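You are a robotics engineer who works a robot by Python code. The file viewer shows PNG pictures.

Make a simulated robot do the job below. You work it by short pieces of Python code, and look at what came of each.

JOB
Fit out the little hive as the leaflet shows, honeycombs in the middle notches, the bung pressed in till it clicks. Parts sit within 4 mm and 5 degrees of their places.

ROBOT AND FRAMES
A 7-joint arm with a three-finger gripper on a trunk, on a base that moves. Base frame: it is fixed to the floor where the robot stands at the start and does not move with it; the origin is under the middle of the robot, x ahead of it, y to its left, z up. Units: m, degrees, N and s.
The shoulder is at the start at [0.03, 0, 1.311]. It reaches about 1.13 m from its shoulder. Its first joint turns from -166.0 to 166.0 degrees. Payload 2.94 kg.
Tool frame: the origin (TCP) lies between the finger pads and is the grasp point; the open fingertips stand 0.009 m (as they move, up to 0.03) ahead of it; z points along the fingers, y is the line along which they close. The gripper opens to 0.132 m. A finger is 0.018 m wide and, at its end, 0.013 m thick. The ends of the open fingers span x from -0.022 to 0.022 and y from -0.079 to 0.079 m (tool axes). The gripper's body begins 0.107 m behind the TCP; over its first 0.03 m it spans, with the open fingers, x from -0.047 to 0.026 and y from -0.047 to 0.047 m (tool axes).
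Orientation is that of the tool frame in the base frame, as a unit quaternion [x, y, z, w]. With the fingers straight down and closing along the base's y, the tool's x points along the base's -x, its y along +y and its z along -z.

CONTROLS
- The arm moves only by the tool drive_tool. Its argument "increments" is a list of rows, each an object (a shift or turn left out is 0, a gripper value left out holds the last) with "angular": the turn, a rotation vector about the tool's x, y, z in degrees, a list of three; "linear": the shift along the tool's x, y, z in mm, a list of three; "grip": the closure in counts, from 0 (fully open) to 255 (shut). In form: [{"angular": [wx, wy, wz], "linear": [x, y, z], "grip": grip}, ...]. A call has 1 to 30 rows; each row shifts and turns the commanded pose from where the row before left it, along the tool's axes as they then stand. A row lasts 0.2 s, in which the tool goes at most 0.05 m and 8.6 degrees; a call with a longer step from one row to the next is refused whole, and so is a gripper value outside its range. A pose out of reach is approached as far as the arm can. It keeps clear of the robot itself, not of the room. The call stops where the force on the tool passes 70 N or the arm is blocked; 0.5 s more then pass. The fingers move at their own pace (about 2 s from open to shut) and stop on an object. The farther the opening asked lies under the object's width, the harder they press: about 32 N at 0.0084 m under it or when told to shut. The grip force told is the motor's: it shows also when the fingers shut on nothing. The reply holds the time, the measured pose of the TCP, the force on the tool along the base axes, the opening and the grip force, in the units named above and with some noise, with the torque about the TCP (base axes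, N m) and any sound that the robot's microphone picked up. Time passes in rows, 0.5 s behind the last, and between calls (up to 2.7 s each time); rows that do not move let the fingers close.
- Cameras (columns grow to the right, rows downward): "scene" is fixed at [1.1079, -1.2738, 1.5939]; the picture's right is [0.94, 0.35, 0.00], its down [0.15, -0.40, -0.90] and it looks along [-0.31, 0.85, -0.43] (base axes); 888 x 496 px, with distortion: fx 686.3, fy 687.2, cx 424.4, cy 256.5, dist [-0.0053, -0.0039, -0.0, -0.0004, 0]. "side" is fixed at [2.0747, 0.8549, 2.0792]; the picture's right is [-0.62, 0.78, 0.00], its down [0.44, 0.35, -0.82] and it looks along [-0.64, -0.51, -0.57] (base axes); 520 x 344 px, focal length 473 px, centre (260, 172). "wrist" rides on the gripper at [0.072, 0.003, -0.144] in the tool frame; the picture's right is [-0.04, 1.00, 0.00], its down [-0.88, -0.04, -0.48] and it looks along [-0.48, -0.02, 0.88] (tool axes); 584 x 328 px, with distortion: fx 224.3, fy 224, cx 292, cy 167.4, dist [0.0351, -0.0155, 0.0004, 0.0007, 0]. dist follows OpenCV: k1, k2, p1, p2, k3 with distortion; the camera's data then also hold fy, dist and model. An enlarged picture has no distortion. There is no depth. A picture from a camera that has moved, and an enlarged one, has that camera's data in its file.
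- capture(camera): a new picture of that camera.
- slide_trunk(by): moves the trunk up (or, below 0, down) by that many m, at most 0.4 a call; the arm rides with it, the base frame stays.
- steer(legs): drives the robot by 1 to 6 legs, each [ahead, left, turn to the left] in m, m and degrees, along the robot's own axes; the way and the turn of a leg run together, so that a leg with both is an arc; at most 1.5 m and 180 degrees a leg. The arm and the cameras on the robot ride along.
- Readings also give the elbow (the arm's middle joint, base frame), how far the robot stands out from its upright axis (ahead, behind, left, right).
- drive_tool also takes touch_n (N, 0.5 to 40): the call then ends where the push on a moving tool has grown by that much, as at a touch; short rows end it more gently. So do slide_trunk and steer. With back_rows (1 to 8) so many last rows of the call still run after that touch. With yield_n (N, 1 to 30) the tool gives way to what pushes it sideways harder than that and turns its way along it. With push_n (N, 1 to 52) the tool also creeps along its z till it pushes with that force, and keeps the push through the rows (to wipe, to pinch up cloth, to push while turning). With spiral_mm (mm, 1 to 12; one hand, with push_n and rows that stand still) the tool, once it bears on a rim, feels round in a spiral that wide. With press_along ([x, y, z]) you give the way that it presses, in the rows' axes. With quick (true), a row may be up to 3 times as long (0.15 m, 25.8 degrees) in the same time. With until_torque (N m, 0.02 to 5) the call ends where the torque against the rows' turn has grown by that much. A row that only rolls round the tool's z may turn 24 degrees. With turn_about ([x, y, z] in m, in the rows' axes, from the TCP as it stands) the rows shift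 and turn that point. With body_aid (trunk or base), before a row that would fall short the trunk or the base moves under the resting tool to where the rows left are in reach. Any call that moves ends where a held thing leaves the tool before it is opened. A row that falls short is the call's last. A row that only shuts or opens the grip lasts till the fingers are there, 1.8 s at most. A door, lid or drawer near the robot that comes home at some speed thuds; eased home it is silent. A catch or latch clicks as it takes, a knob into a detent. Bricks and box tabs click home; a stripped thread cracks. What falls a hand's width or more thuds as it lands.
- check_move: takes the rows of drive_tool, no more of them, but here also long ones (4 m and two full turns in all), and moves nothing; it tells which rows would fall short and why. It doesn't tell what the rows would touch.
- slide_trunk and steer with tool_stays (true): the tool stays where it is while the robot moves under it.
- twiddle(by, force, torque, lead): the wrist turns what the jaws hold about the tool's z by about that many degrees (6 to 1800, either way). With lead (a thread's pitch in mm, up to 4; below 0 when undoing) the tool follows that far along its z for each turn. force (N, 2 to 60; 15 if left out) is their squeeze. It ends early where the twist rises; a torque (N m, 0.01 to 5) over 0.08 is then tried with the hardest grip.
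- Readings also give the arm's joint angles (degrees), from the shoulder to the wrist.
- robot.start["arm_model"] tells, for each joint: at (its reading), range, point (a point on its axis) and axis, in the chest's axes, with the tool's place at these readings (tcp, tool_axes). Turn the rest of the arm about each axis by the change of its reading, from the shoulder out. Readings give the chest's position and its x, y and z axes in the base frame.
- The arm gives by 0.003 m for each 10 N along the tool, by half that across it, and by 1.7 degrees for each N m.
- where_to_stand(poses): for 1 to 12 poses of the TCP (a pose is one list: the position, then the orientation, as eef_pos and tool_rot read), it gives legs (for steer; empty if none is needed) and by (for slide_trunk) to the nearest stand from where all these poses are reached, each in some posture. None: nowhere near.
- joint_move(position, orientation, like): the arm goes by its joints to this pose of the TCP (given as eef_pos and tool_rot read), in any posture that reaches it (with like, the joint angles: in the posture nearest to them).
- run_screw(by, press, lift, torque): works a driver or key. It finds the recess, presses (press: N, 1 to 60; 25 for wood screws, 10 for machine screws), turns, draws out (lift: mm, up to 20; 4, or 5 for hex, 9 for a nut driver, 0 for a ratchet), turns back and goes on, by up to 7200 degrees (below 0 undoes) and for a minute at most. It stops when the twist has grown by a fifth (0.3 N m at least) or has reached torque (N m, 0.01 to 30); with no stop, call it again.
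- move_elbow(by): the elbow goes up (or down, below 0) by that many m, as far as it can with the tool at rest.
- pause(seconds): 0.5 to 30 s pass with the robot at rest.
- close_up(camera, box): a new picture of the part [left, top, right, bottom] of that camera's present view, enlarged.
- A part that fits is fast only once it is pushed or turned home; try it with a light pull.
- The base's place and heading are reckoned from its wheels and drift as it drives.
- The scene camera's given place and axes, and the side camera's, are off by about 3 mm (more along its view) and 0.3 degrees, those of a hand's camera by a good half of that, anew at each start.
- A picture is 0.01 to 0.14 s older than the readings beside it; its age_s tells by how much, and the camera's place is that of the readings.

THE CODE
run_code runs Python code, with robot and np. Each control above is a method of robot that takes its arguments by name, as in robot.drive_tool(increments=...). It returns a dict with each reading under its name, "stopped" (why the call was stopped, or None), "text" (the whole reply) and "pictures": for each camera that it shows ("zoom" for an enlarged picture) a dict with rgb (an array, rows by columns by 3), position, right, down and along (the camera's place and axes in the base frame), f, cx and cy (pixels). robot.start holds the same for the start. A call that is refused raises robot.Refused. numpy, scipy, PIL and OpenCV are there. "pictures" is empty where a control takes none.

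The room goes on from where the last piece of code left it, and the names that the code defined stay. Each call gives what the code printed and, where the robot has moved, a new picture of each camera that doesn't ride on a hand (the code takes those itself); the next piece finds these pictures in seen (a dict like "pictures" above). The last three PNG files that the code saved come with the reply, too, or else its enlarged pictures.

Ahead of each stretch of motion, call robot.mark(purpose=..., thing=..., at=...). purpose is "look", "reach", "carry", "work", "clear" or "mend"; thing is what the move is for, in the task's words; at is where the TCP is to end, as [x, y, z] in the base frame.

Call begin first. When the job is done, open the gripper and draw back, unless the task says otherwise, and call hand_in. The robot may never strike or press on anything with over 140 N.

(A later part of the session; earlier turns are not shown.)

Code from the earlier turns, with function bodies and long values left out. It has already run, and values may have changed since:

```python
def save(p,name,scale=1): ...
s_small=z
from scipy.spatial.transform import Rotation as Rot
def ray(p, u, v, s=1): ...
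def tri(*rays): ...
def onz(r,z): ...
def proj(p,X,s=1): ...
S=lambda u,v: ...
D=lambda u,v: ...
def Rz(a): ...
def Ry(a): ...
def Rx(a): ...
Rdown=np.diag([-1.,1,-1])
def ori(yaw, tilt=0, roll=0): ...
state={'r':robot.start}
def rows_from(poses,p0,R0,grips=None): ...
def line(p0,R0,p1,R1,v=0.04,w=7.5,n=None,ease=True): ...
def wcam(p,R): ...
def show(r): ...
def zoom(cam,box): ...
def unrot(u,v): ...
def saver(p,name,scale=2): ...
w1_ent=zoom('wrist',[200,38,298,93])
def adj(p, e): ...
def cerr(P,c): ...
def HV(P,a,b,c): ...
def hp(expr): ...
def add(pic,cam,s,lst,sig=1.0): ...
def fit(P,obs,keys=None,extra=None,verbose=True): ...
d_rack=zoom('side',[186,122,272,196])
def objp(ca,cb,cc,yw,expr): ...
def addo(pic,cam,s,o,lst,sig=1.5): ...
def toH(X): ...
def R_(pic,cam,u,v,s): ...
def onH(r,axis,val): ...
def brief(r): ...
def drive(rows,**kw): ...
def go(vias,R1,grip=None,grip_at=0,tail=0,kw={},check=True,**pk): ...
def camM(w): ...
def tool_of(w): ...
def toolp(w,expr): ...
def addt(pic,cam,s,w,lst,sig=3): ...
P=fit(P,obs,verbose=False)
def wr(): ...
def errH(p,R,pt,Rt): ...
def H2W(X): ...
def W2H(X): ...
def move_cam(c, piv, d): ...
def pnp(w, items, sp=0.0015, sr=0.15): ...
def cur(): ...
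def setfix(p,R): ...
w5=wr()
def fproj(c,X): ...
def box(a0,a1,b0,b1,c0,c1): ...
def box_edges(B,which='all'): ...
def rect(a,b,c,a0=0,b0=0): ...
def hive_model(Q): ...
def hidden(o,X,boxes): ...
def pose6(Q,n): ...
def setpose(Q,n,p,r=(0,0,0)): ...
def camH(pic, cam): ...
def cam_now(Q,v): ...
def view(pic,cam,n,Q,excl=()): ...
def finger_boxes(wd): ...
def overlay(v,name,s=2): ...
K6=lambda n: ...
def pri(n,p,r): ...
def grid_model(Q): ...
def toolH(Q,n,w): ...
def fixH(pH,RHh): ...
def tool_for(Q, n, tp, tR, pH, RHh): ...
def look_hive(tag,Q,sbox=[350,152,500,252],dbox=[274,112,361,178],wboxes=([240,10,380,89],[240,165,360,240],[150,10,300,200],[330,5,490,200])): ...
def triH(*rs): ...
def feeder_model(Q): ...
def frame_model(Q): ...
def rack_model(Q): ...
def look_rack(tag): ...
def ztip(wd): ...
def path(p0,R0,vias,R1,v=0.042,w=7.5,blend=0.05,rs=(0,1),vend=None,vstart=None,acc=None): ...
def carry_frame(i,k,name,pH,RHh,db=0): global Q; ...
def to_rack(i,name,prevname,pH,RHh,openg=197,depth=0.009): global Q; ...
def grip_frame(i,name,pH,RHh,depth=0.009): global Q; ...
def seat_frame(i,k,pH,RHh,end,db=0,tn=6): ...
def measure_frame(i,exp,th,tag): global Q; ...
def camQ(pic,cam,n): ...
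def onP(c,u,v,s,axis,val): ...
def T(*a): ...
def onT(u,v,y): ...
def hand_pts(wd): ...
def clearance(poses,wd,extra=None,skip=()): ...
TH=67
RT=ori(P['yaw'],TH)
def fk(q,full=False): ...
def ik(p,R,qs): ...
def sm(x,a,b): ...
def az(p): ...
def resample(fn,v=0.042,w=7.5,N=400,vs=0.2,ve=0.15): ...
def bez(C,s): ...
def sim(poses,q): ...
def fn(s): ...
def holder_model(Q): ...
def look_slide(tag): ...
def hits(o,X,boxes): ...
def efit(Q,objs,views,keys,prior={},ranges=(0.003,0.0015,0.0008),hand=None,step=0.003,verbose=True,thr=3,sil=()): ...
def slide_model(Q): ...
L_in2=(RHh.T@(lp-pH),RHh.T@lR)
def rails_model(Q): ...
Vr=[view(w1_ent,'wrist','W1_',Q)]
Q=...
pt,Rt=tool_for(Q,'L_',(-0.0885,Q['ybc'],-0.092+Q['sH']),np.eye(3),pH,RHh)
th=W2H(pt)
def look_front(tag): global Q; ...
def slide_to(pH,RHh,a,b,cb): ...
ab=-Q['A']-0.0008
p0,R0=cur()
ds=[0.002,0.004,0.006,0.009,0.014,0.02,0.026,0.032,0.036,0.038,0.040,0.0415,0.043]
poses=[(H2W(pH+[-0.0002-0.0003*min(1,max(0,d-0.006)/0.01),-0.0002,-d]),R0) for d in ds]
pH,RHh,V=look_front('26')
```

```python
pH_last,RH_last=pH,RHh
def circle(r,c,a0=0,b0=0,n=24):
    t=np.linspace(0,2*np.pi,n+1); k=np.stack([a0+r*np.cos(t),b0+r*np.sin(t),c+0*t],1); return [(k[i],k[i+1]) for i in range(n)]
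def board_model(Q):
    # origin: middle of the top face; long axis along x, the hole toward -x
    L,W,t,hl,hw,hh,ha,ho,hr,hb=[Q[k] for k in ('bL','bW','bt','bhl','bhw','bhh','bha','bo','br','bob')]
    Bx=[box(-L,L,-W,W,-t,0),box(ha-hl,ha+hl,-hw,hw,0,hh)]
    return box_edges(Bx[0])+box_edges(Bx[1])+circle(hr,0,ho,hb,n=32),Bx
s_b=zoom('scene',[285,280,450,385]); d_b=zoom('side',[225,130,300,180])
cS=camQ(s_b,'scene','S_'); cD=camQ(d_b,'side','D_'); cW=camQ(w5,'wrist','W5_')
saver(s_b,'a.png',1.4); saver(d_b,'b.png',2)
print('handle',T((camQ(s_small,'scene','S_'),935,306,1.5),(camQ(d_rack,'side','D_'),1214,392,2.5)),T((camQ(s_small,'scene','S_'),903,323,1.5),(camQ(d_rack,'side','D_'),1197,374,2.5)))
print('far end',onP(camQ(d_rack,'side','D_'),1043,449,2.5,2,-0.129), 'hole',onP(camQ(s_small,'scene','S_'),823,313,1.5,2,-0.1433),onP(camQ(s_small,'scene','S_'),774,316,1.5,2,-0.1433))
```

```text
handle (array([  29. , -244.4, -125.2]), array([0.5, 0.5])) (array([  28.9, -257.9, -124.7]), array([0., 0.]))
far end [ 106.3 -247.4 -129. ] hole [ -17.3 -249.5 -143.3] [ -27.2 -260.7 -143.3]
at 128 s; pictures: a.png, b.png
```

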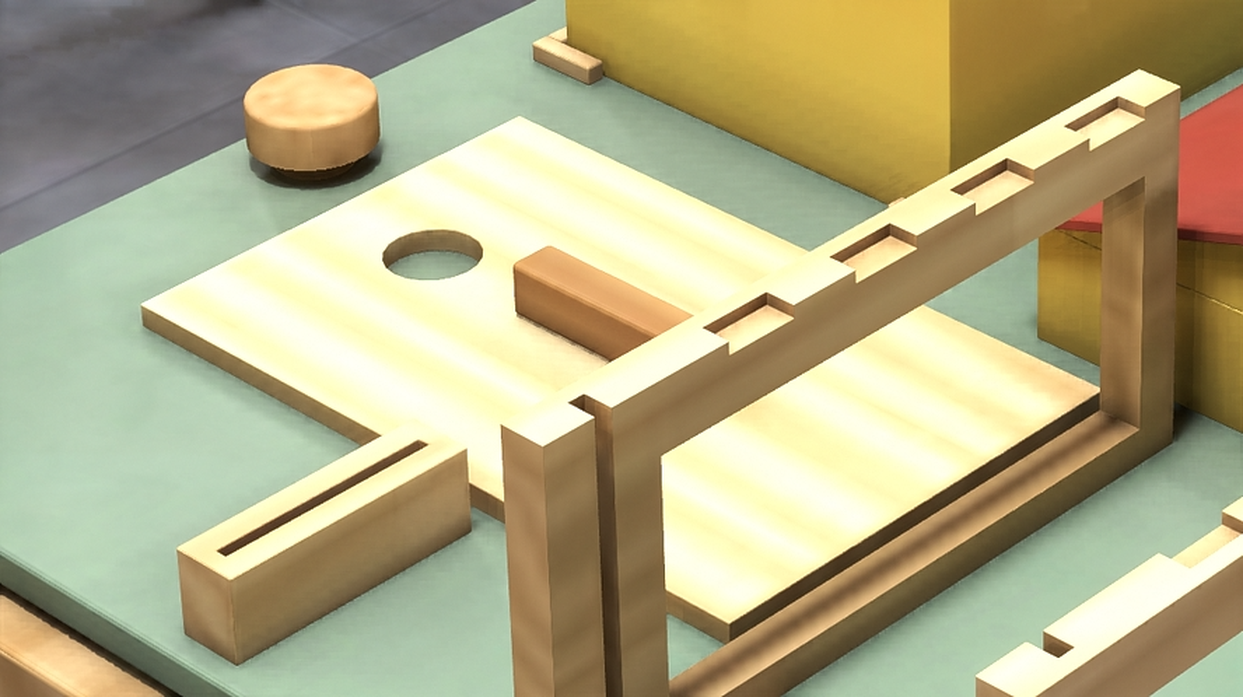

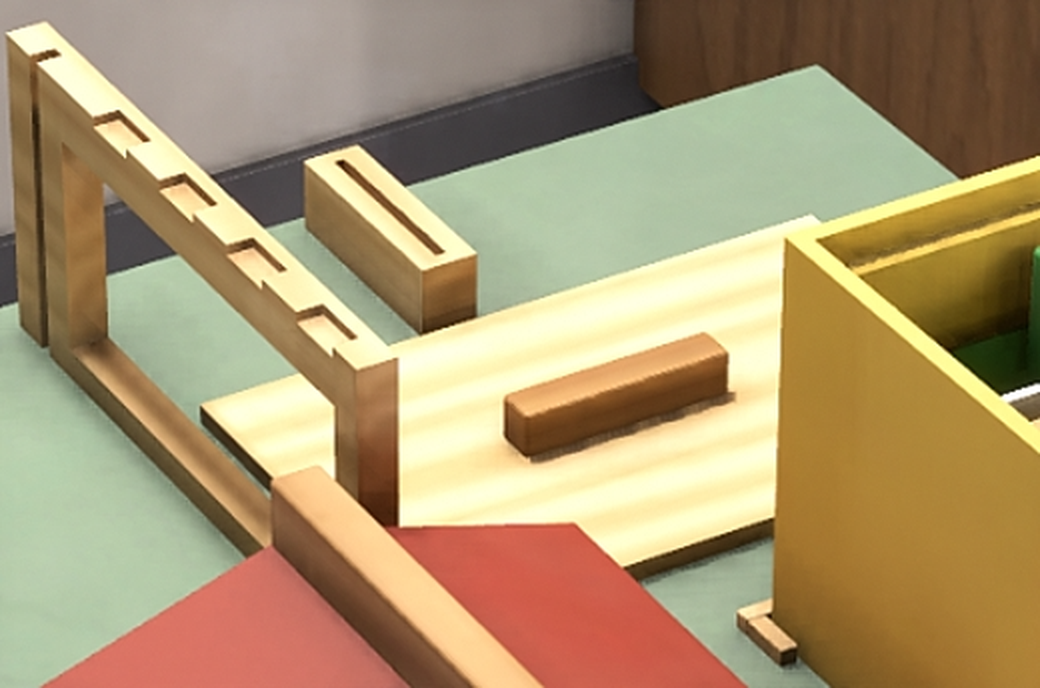

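```python
Q.update(bL=0.1215,bW=0.077,bt=0.006,bhl=0.0345,bhw=0.007,bhh=0.018,bha=0.0,bo=-0.0795,br=0.015,bob=0.0)
setpose(Q,'B_',(0.063,-0.2505,-0.143),(0,0,0.4))
def poly(pic,pts,s): return np.array(pts)/s
Vb=[view(s_b,'scene','S_',Q),view(d_b,'side','D_',Q,excl=[np.array([[272,465],[325,462],[400,522],[580,518],[770,690],[60,690],[272,540]])/2])]
bob=[(board_model,'B_'),(rack_model,'K_'),(holder_model,'O_'),(hive_model,None)]
Q=efit(Q,bob,Vb,['B_a','B_b','B_c','B_rz','bL','bW','bt','bhl','bhw','bhh','bha','bo','br','bob'],ranges=(0.003,0.0015,0.001))
overlay(Vb[0],'a.png',1.4)
fixH(pH_last,RH_last); p0,R0=cur(); dR0=R0@RT.T
bp,bR=pose6(Q,'B_'); gB=bp+bR@[Q['bha'],0,0]+[0,0,0.003+0.027]; preB=gB+[0,0,0.05]; print(gB)
C=[pH_last,pH_last+[-0.04,0,0.01],pH_last+[-0.06,0,0.12],[-0.13,0.03,0.19],[0.0,-0.08,0.16],[preB[0],preB[1],0.13],[preB[0],preB[1],0.04],preB]
off0=P['yaw']-az(p0)
def fn(s):
    p=H2W(bez(C,s)); tl=TH*(1-sm(s,0.22,0.9)); of=off0*(1-sm(s,0.12,0.47))
    hd=az(p)+of if s>0.12 else P['yaw']
    hd=P['yaw']+(az(p)-P['yaw'])*sm(s,0.12,0.47)
    spin=(P['yaw']+Q['B_rz']-hd)*sm(s,0.5,0.95)
    R=Rz(hd)@Ry(-tl)@Rz(spin)@Rdown
    return p,Rot.from_rotvec(Rot.from_matrix(dR0).as_rotvec()*(1-sm(s,0.1,0.5))).as_matrix()@R
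poses=resample(fn,vs=0.15); print(len(poses),clearance(poses[1:],0.03))
print(np.c_[np.round(W2H([p for p,_ in poses])*1000),sim(poses,np.array(state['r']['joint angles']))])
rows=rows_from(poses,p0,R0); print(robot.check_move(increments=rows)['text'])
```

```text
B_a=63.04(0.05) B_b=-251.23(0.03) B_c=-141.95(0.03) B_rz=0.15(0.02) bL=121.76(0.04) bW=76.67(0.03) bt=7.55(0.07) bhl=35.78(0.17) bhw=7.44(0.05) bhh=17.51(0.06) bha=1.72(0.18) bo=-78.21(0.08) br=15.09(0.05) bob=0.04(0.08)
pts/med px [(736, 0.15), (673, 0.18)]
[ 0.0648 -0.2512 -0.112 ]
19 {'hive': (0.0248, 0), 'mat': (0.0576, 17), 'rack': (0.1063, 17), 'roof': (0.0745, 15), 'bung': (0.1143, 17), 'board': (0.0336, 17), 'leaf': (0.1105, 0), 'robot': (-0.0029, 2)}
[[-134.   60.  -81.  -36.   27.   61.   93.   57.  -67.    2.    0.]
 [-146.   58.  -57.  -38.   23.   61.   97.   59.  -66.    2.    0.]
 [-150.   52.  -17.  -36.   17.   61.  104.   54.  -66.    1.    0.]
 [-145.   42.   19.  -30.    9.   60.  111.   41.  -66.    1.    0.]
 [-134.   28.   50.  -21.    2.   58.  118.   25.  -61.   -1.    0.]
 [-115.    7.   80.  -11.   -3.   52.  122.   10.  -50.   -1.    0.]
 [ -92.  -19.  102.   -3.   -6.   45.  123.    1.  -35.    0.    0.]
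 [ -69.  -46.  116.    1.   -6.   40.  122.   -2.  -21.    2.    0.]
 [ -48.  -73.  122.    4.   -4.   36.  119.   -4.   -9.    4.    0.]
 [ -29.  -99.  123.    7.    9.   17.  124.  -16.   -2.   17.    0.]
 [  -9. -125.  120.   10.   12.   16.  118.    3.    8.   -2.    0.]
 [   9. -153.  112.   13.   17.   14.  113.    1.   18.    1.    0.]
 [  28. -183.   97.   16.   22.   12.  106.    1.   27.    1.    0.]
 [  45. -212.   73.   19.   29.   11.   99.    1.   35.    1.    0.]
 [  57. -235.   41.   21.   35.   10.   94.    0.   39.   -0.    0.]
 [  63. -247.    3.   22.   40.   11.   91.    0.   39.   -1.    0.]
 [  65. -251.  -29.   23.   42.   12.   90.    0.   36.   -2.    0.]
 [  65. -251.  -51.   23.   44.   12.   89.    0.   34.   -2.    0.]
 [  65. -251.  -62.   23.   45.   12.   89.    0.   34.   -2.    0.]]
every row is in reach
at 128 s; pictures: scene, side, a.png
```

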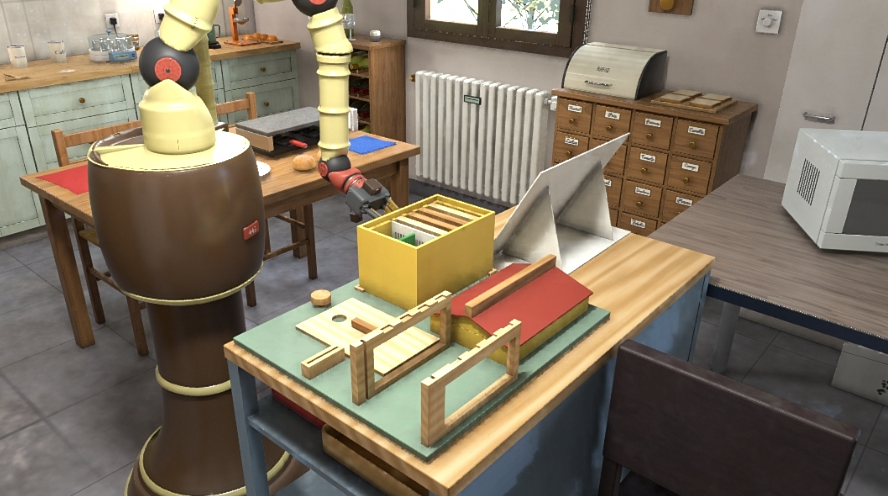

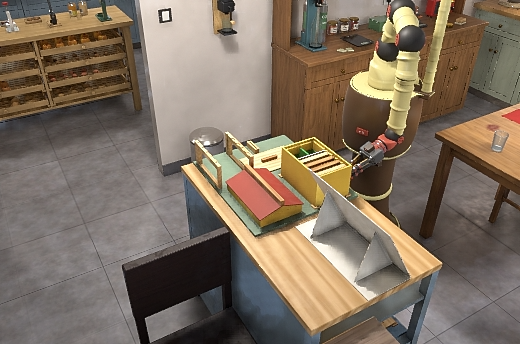

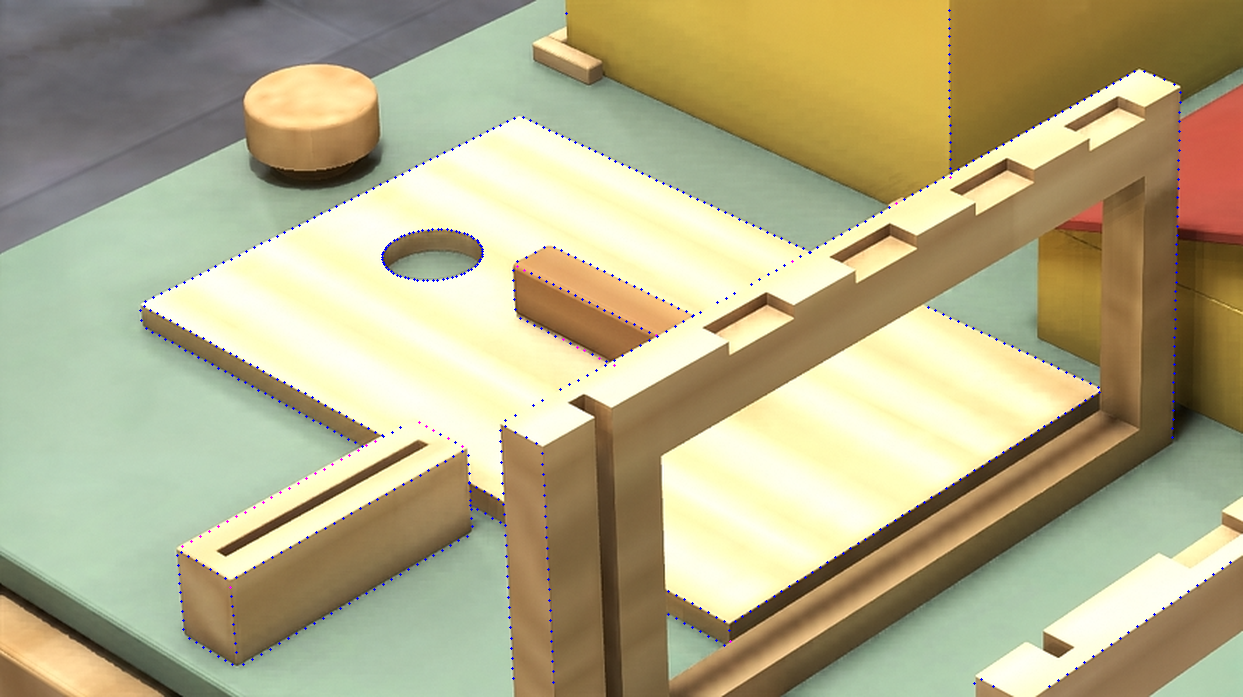

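```python
C=[pH_last,pH_last+[-0.035,0,0.01],pH_last+[-0.04,0,0.13],[-0.09,0.05,0.20],[0.02,-0.05,0.17],[preB[0],preB[1],0.13],[preB[0],preB[1],0.04],preB]
def fn(s):
    p=H2W(bez(C,s)); tl=TH*(1-sm(s,0.12,0.92))
    hd=P['yaw']+(az(p)-P['yaw'])*sm(s,0.22,0.52)
    spin=(P['yaw']+Q['B_rz']-hd)*sm(s,0.5,0.95)
    R=Rz(hd)@Ry(-tl)@Rz(spin)@Rdown
    return p,Rot.from_rotvec(Rot.from_matrix(dR0).as_rotvec()*(1-sm(s,0.1,0.5))).as_matrix()@R
poses=resample(fn,vs=0.15); print(len(poses),clearance(poses[1:],0.03),clearance(poses[3:],0.03)['hive'])
print(np.c_[np.round(W2H([p for p,_ in poses])*1000),sim(poses,np.array(state['r']['joint angles']))])
rows=rows_from(poses,p0,R0); print(robot.check_move(increments=rows)['text'])
```

```text
19 {'hive': (0.0171, 1), 'mat': (0.0576, 17), 'rack': (0.1063, 17), 'roof': (0.0744, 15), 'bung': (0.1143, 17), 'board': (0.0336, 17), 'leaf': (0.1057, 0), 'robot': (0.0519, 1)} (0.0207, 0)
[[-132.   60.  -80.  -36.   27.   61.   93.   57.  -67.    2.    0.]
 [-140.   59.  -54.  -37.   23.   61.   97.   58.  -66.    1.    0.]
 [-139.   55.  -15.  -36.   17.   58.  103.   59.  -63.   -2.    0.]
 [-129.   47.   25.  -33.   10.   55.  109.   56.  -57.   -6.    0.]
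 [-114.   36.   57.  -25.    3.   52.  114.   46.  -49.   -9.    0.]
 [ -99.   22.   81.  -18.   -2.   49.  117.   34.  -39.  -11.    0.]
 [ -81.    4.  101.  -10.   -6.   46.  118.   22.  -26.  -11.    0.]
 [ -58.  -22.  119.   -2.   -7.   43.  115.    8.  -12.   -5.    0.]
 [ -34.  -53.  128.    3.   -9.   46.  106.   12.    3.  -13.    0.]
 [ -14.  -82.  130.    6.   -5.   43.  102.    3.   12.   -2.    0.]
 [   5. -113.  126.   10.   -0.   40.   97.    1.   20.    0.    0.]
 [  23. -147.  115.   13.    5.   38.   92.    1.   28.    2.    0.]
 [  39. -180.   97.   16.   12.   36.   87.    1.   35.    2.    0.]
 [  51. -210.   72.   19.   18.   35.   82.    0.   40.    1.    0.]
 [  60. -234.   39.   21.   24.   34.   78.    0.   43.   -0.    0.]
 [  64. -247.    2.   22.   28.   34.   75.    0.   42.   -1.    0.]
 [  65. -251.  -29.   23.   31.   35.   74.    0.   40.   -2.    0.]
 [  65. -251.  -51.   23.   33.   36.   73.    0.   38.   -2.    0.]
 [  65. -251.  -62.   23.   34.   36.   73.    0.   38.   -2.    0.]]
every row is in reach
at 128 s; pictures: scene, side
```

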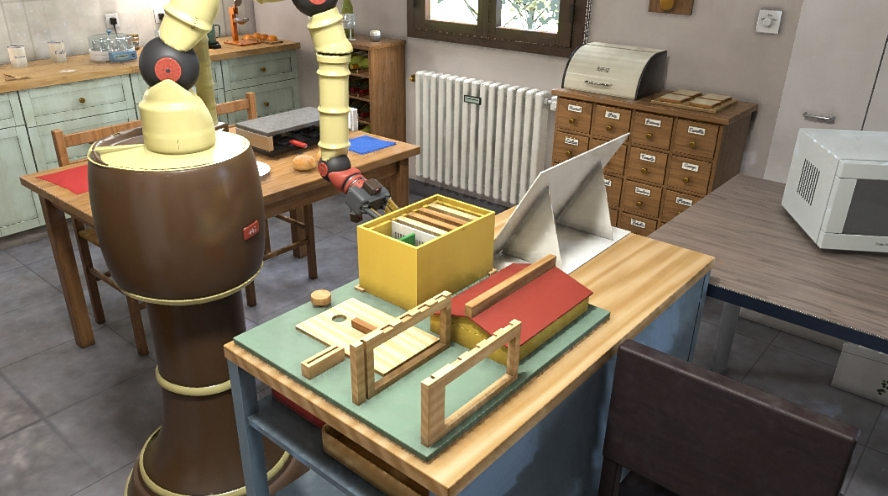

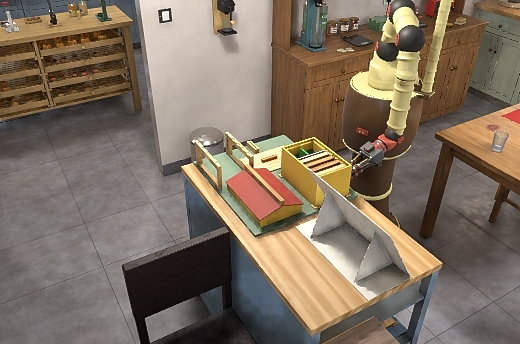

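```python
robot.mark(purpose='clear',thing='entrance slide',at=list(poses[2][0]))
r=drive([{'grip':200}])
saver(zoom('wrist',[225,70,355,190]),'a.png',1.6)
robot.mark(purpose='reach',thing='cover board',at=list(H2W(gB)))
r=drive(rows+[{},{}]); print(r['joint angles'],errH(*cur(),*poses[-1]))
def look_board(tag):
    w,n,V,hand=look_hive(tag,Q,sbox=[285,280,450,385],dbox=[225,130,300,180],wboxes=([150,0,430,200],))
    V[1]['excl']=Vb[1]['excl']; setpose(Q,n,(-0.001,0.0007,0.0015)); return w,n,V,hand
w30,n,V,hand=look_board('30')
Q=efit(Q,bob,V,K6(n)+['B_a','B_b','B_c','B_rz','bhl','bha','bhw'],prior={**pri(n,.002,.1)},hand=hand,ranges=(0.003,0.0015,0.001))
pH,RHh=toolH(Q,n,w30); print(pH,hand[0]); overlay(V[2],'b.png',1.6)
```

```text
t 128.7 stop: None | H [-122.4   59.8  -92.7] F_H [ 0.2  0.5 -0.6] T_H [-0.01 -0.03  0.02] w 0.0282 ff 0.0
   >> mean force: [-0.3, 0.11, 0.08]
t 135.4 stop: None | H [  63.5 -251.6  -63.9] F_H [-0.3  0.2 -0.4] T_H [0.03 0.03 0.  ] w 0.0282 ff 0.0
   >> mean force: [-0.18, -0.09, -0.01]
[22.4, 41.6, 17.5, 87.6, -0.3, 33.1, -0.7] (array([-1.7, -0.5, -2. ]), array([-0.21,  0.19, -0.21]))
W30_a=-0.48(0.14) W30_b=2.46(0.11) W30_c=1.67(0.11) W30_rx=0.07(0.06) W30_ry=0.22(0.08) W30_rz=-0.02(0.03) B_a=63.22(0.05) B_b=-251.34(0.03) B_c=-141.86(0.03) B_rz=0.14(0.02) bhl=35.85(0.13) bha=1.75(0.13) bhw=7.62(0.06)
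pts/med px [(700, 0.19), (657, 0.2), (376, 0.19)]
[ 0.0617 -0.2496 -0.0625] [ 0.063  -0.2518 -0.064 ]
at 135 s; pictures: scene, side, a.png, b.png
```

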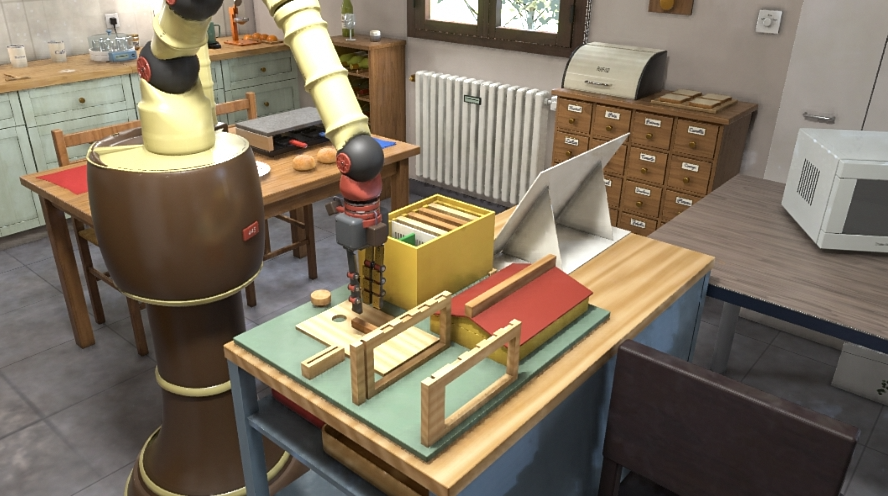

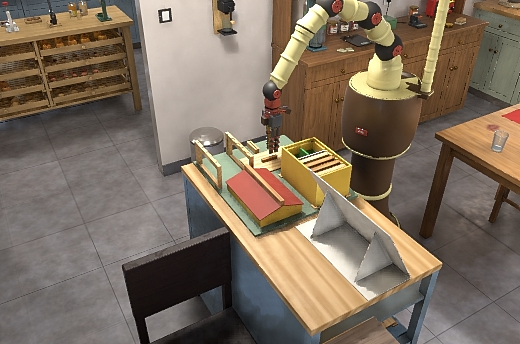

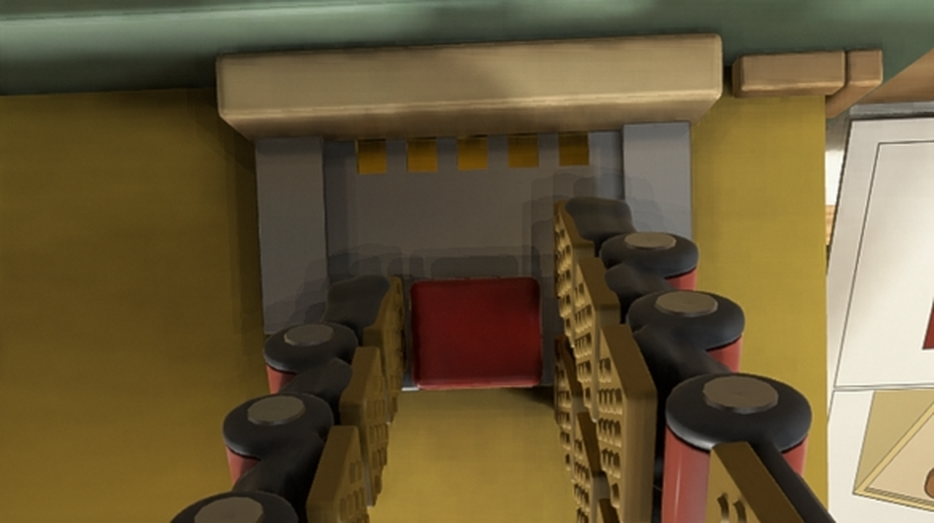

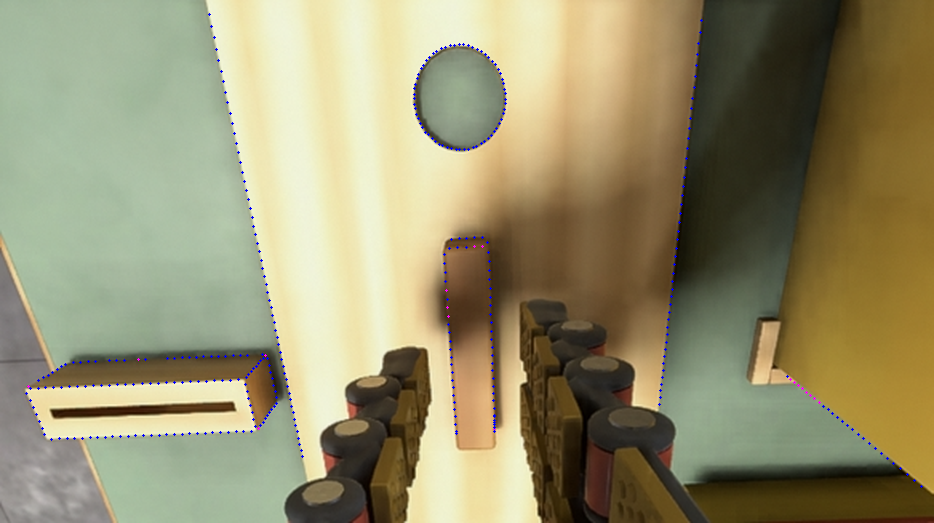

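```python
fixH(pH,RHh); bp,bR=pose6(Q,'B_'); gB=bp+bR@[0.0015,0,0.0318]; RB=ori(P['yaw']+Q['B_rz'])
p0,R0=cur(); poses=path(p0,R0,[H2W([gB[0],gB[1],gB[2]+0.02]),H2W(gB)],RB,v=0.016,blend=0.015,rs=(0,0.6))
r=drive(rows_from(poses,p0,R0)+[{},{'grip':255},{}])
assert 0.012<r['grip_width']<0.018
w31,n,V,hand=look_board('31')
Q=efit(Q,bob,V,K6(n)+K6('B_'),prior={**pri(n,.002,.1)},hand=hand,ranges=(0.003,0.0015,0.001))
pH,RHh=toolH(Q,n,w31); print(pH,hand[0])
bp,bR=pose6(Q,'B_'); B_in=(RHh.T@(bp-pH),RHh.T@bR); print(B_in[0])
fixH(pH,RHh); p0,R0=cur()
pt,Rt=tool_for(Q,'B_',(0,0,Q['bt']+0.012),Rz(90),pH,RHh); th=W2H(pt); zt=th[2]+0.025
ex=np.array([B_in[0]+B_in[1]@[a,b,-Q['bt']] for a in np.linspace(-1,1,9)*Q['bL'] for b in np.linspace(-1,1,7)*Q['bW']])
poses=path(p0,R0,[H2W([pH[0],pH[1],zt]),H2W([th[0],th[1],zt]),pt],Rt,v=0.036,w=8.0,blend=[(0.055,0.06),(0.05,0.025)],rs=(0.34,0.9),vstart=0.005)
print(len(poses),clearance(poses[4:],0.015,ex,skip=('board','leaf')),clearance(poses,0.015,ex)['leaf'])
print(np.round(W2H([p for p,_ in poses])*1000).T)
rows=rows_from(poses,p0,R0); print(robot.check_move(increments=rows)['text'])
```

```text
t 138.3 stop: None | H [  66.1 -253.1 -113.8] F_H [ 0.2 -0.6 -0.2] T_H [ 0.   -0.17  0.02] w 0.016 ff 32.2
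   >> mean force: [-0.03, 0.0, 0.2]
W31_a=-0.58(0.08) W31_b=-0.19(0.07) W31_c=1.54(0.08) W31_rx=-0.06(0.06) W31_ry=-0.04(0.07) W31_rz=0.01(0.03) B_a=63.18(0.04) B_b=-251.82(0.03) B_c=-141.87(0.03) B_rx=-0.00(0.02) B_ry=-0.01(0.01) B_rz=0.04(0.02)
pts/med px [(647, 0.17), (609, 0.19), (266, 0.17)]
[ 0.0645 -0.2514 -0.1109] [ 0.0657 -0.2525 -0.1133]
[ 0.0015 -0.0003  0.0309]
20 {'hive': (0.012, 15), 'mat': (0.1354, 0), 'rack': (0.0219, 0), 'roof': (0.0394, 0), 'bung': (0.107, 0), 'robot': (0.2562, 7)} (0.0482, 19)
[[  64.   64.   64.   64.   64.   63.   60.   56.   50.   45.   40.   35.   30.   24.   19.   14.    9.    3.   -0.   -0.]
 [-251. -251. -251. -251. -251. -247. -235. -217. -197. -176. -156. -136. -116.  -95.  -75.  -55.  -35.  -13.   -0.    1.]
 [ -99.  -75.  -41.   -6.   25.   47.   64.   73.   75.   75.   75.   75.   75.   75.   75.   75.   75.   70.   59.   50.]]
every row is in reach
at 138 s; pictures: scene, side, 428_zoom.png, 429_zoom.png, 430_zoom.png
```

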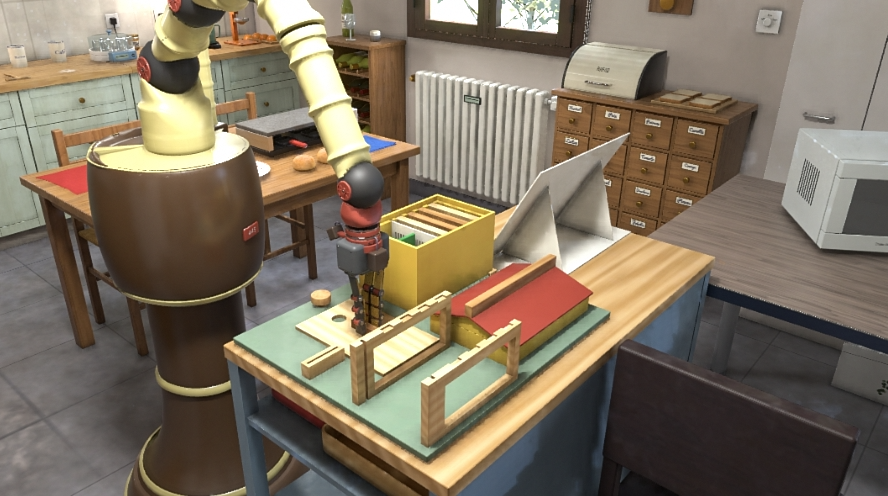

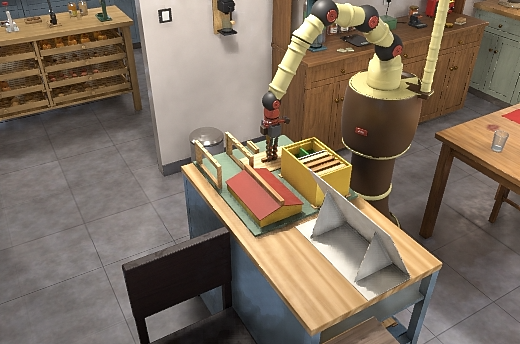

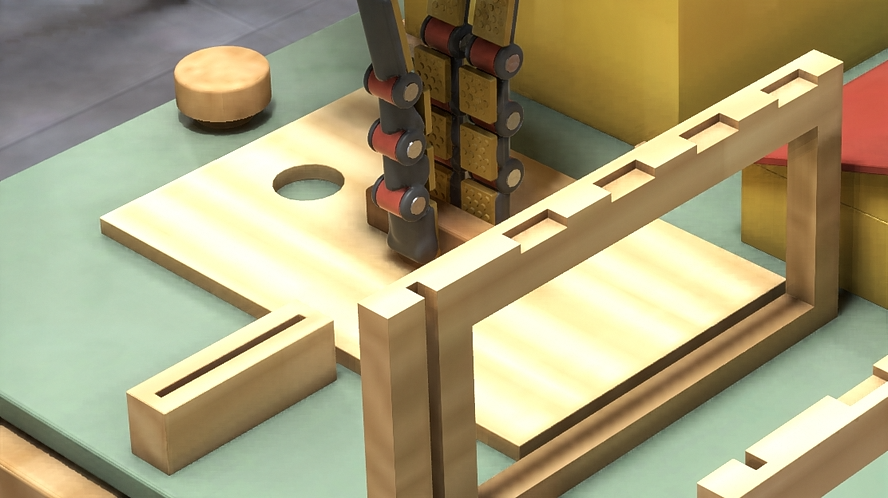

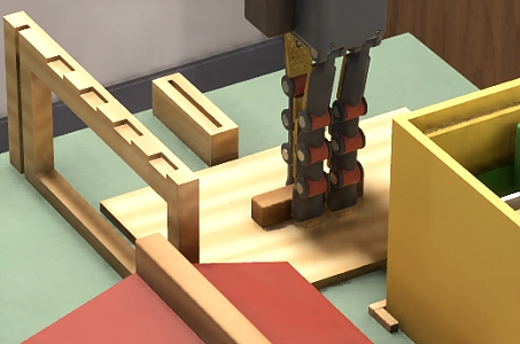

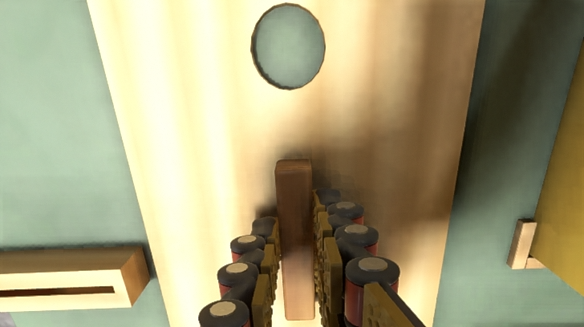

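```python
robot.mark(purpose='carry',thing='cover board',at=list(pt-[0,0,0.024]))
r=drive(rows+[{},{},{}]); print(r['joint angles'],errH(*cur(),pt,Rt))
def look_top(tag,rng=(0.003,0.002,0.001),extra=[]):
    global Q
    w,n,V,hand=look_hive(tag,Q,sbox=[345,175,505,280],dbox=[274,122,361,188],wboxes=([100,0,480,200],))
    setpose(Q,n,(-0.001,0.002,0.0012)); hp_=hand[0]+[-0.0007,0.0015,0.0015]
    setpose(Q,'B_',hp_+hand[1]@B_in[0],Rot.from_matrix(hand[1]@B_in[1]).as_euler('xyz',degrees=True))
    Q=efit(Q,[(hive_model,None),(board_model,'B_')],V,K6(n)+K6('B_')+extra,prior={**pri(n,.002,.1),**pri('B_',.003,1)},hand=hand,ranges=rng)
    overlay(V[0],'a.png',1.4); overlay(V[2],'b.png',1.6)
    return (*toolH(Q,n,w),V)
pH,RHh,V=look_top('32',extra=['bL','bW'])
```

```text
t 143.6 stop: None | H [ 0.1 -0.8 48.7] F_H [-0.1  0.5 -1.7] T_H [-0.02  0.02  0.  ] w 0.016 ff 32.3
   >> mean force: [0.11, 0.01, -1.47]
[-1.3, 29.5, 17.2, 91.8, 0.6, 40.8, -67.6] (array([ 0.8, -2.3, -1.8]), array([-0.06,  0.03, -0.04]))
W32_a=-1.55(0.09) W32_b=2.99(0.08) W32_c=1.72(0.13) W32_rx=-0.06(0.08) W32_ry=-0.14(0.07) W32_rz=-0.13(0.04) B_a=-0.02(0.04) B_b=0.19(0.04) B_c=19.49(0.03) B_rx=-0.05(0.03) B_ry=0.05(0.01) B_rz=89.89(0.03) bL=121.47(0.05) bW=76.74(0.05)
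pts/med px [(899, 0.18), (795, 0.15), (225, 0.16)]
at 144 s; pictures: scene, side, a.png, b.png
```

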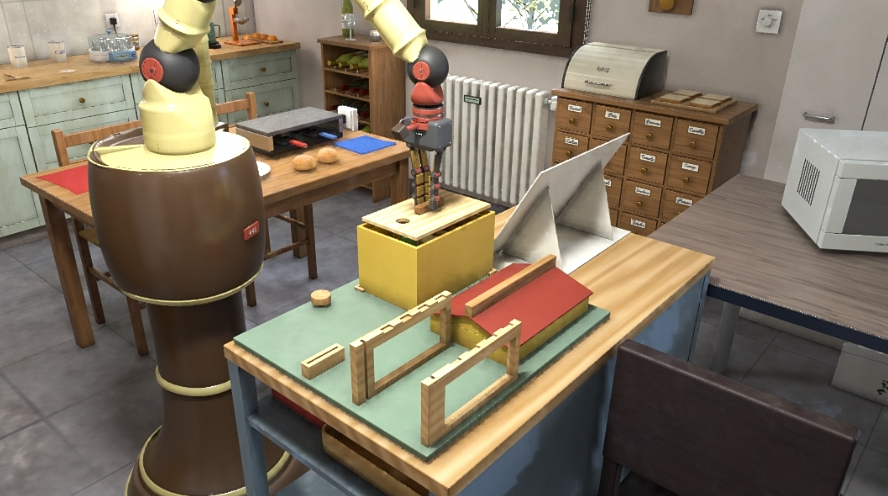

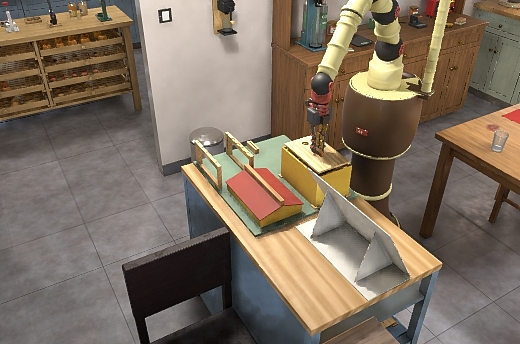

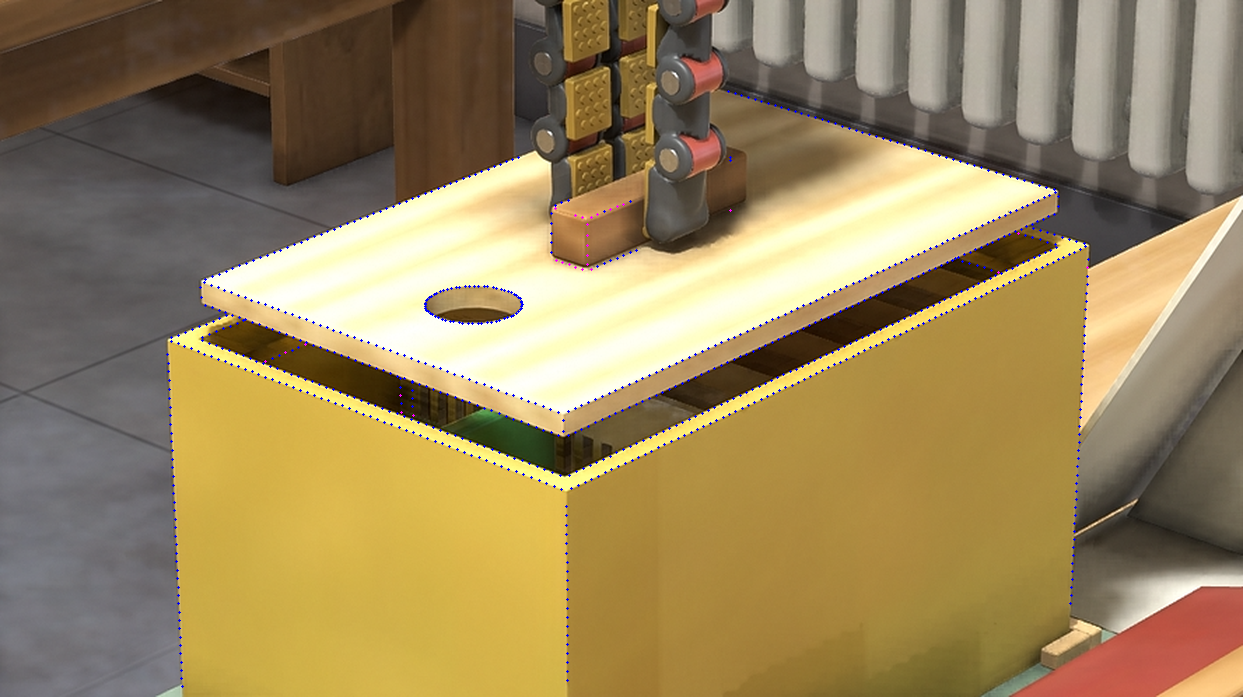

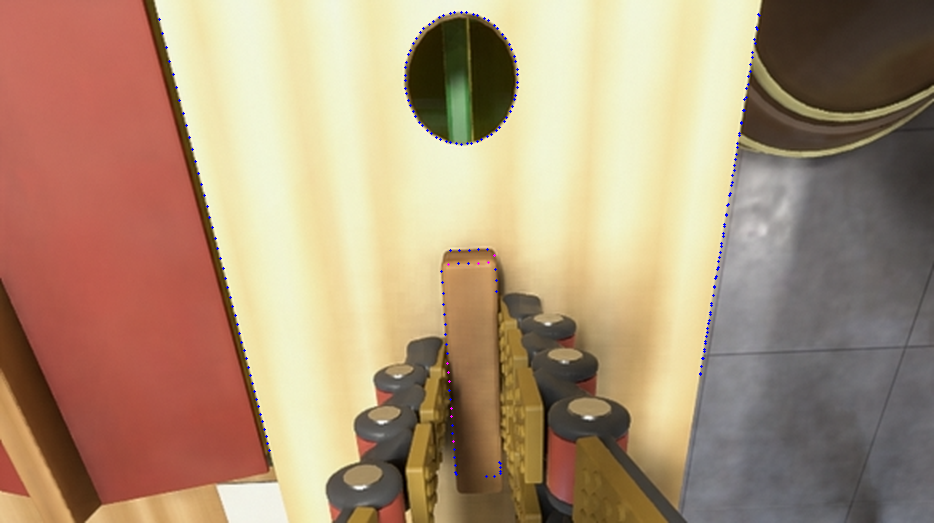

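```python
fixH(pH,RHh); p0,R0=cur()
poses=[tool_for(Q,'B_',(0,0,c),Rz(90),pH,RHh) for c in (0.015,0.011,0.008,0.005,0.002,-0.001,-0.003,-0.005,-0.0065)]
r=drive(rows_from(poses,p0,R0),touch_n=5)
pH,RHh,V=look_top('33',rng=(0.002,0.001))
```

```text
t 145.6 stop: stopped in row 7: the force on the tool changed by as much as was asked; the commanded pose now lies on the row's line, as far along as the tool got | H [ 0.7 -1.5 29.8] F_H [-0.2  1.  -0.8] T_H [0.01 0.03 0.01] w 0.016 ff 31.6
   >> stopped in row 7: the force on the tool changed by as much as was asked; the commanded pose now lies on the row's line, as far along as the tool got
W33_a=-1.13(0.11) W33_b=3.01(0.15) W33_c=0.66(0.09) W33_rx=0.06(0.08) W33_ry=0.07(0.08) W33_rz=-0.02(0.05) B_a=0.31(0.07) B_b=-1.25(0.12) B_c=0.41(0.06) B_rx=0.65(0.04) B_ry=-0.20(0.03) B_rz=89.87(0.05)
pts/med px [(785, 0.27), (669, 0.28), (311, 0.54)]
at 146 s; pictures: scene, side, a.png, b.png
```

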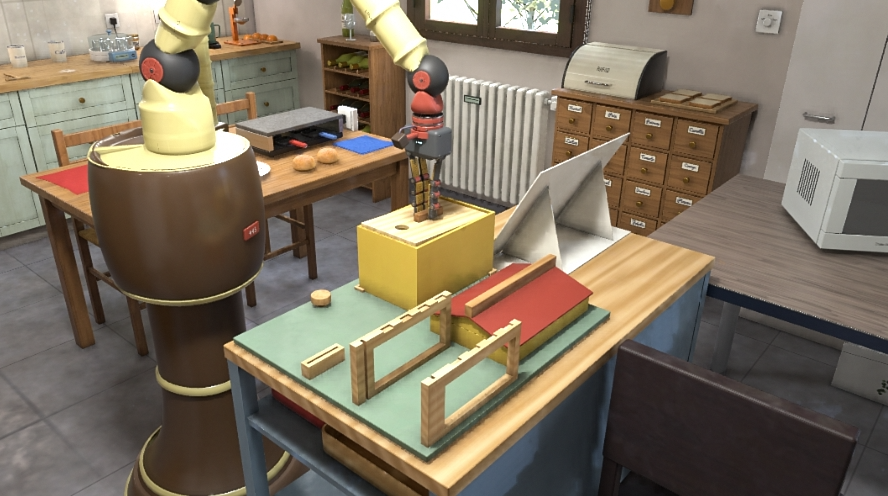

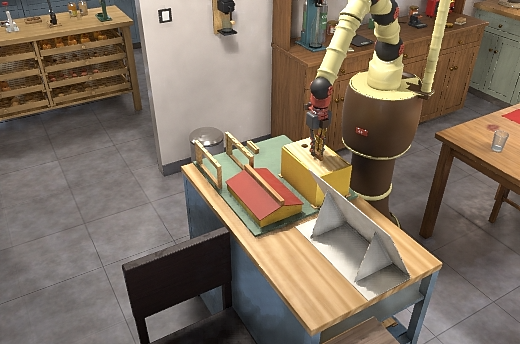

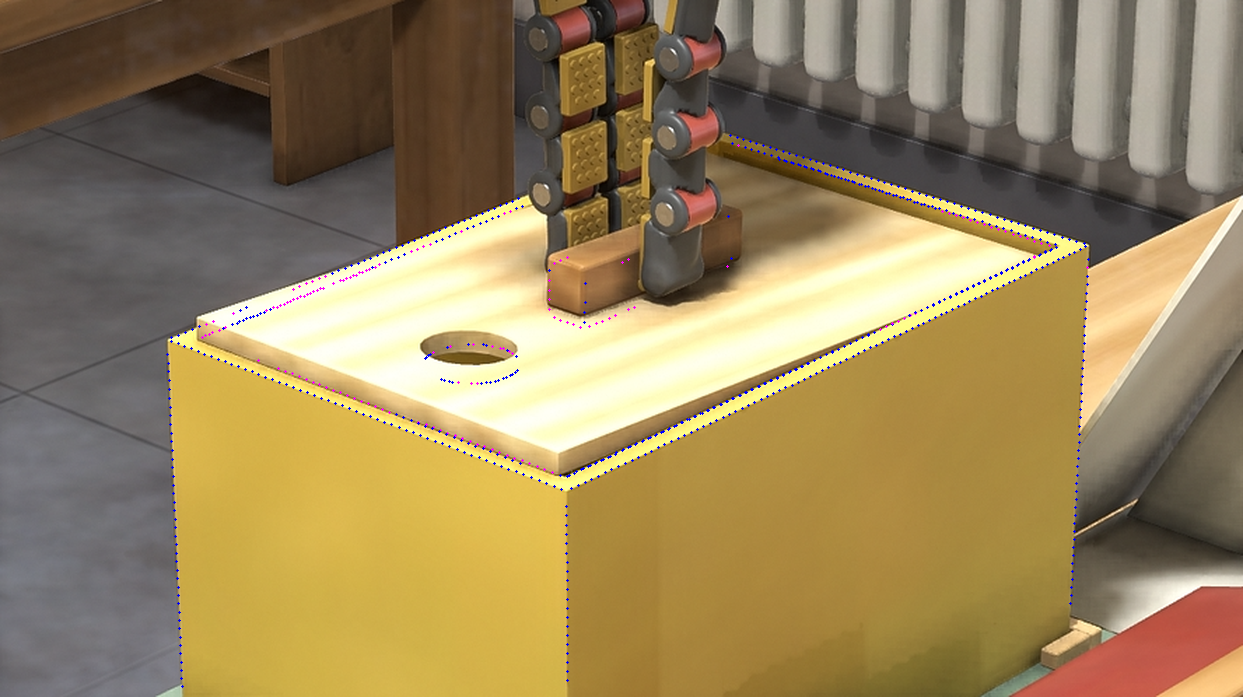

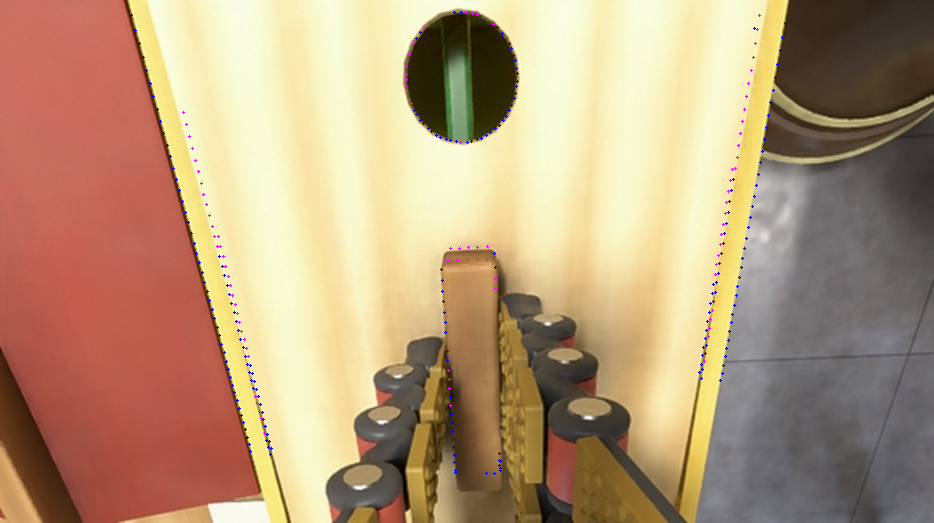

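```python
setpose(Q,'B_',(0.0,-0.0015,0.0015),(0,2.8,90)); n='W33_'
hand=(W2H(cur()[0]),Rz(-P['yaw'])@cur()[1],0.016)
Q=efit(Q,[(hive_model,None),(board_model,'B_')],V,K6(n)+K6('B_'),prior={**pri(n,.002,.1),**pri('B_',.003,1)},hand=hand,ranges=(0.002,0.001,0.0007))
bp,bR=pose6(Q,'B_')
for a in (-1,1):
    for b in (-1,1): print(np.round((bp+bR@[a*Q['bL'],b*Q['bW'],-Q['bt']])*1000,1))
print('recess',Q['A']-Q['t'],Q['B']-Q['t'])
pH,RHh=toolH(Q,n,V[2]['pic']); print(pH,Rot.from_matrix(RHh@(Rz(90)@Rdown).T).as_rotvec(degrees=True))
overlay(V[0],'a.png',1.4); saver(zoom('scene',[352,212,432,258]),'b.png',1.4)
```

```text
W33_a=-1.22(0.09) W33_b=1.45(0.09) W33_c=1.18(0.08) W33_rx=0.11(0.07) W33_ry=0.02(0.06) W33_rz=-0.00(0.04) B_a=0.21(0.05) B_b=-2.71(0.05) B_c=2.01(0.03) B_rx=0.01(0.02) B_ry=2.83(0.01) B_rz=89.91(0.03)
pts/med px [(831, 0.14), (670, 0.17), (308, 0.25)]
[  76.8 -124.5    0.4]
[ -76.7 -124.3    0.5]
[ 77.1 118.1 -11.6]
[-76.3 118.4 -11.5]
recess 0.07781773749086988 0.12230947083412333
[-0.0002 -0.0008  0.0332] [ 0.0487  0.0061 -0.0995]
at 146 s; pictures: a.png, b.png
```

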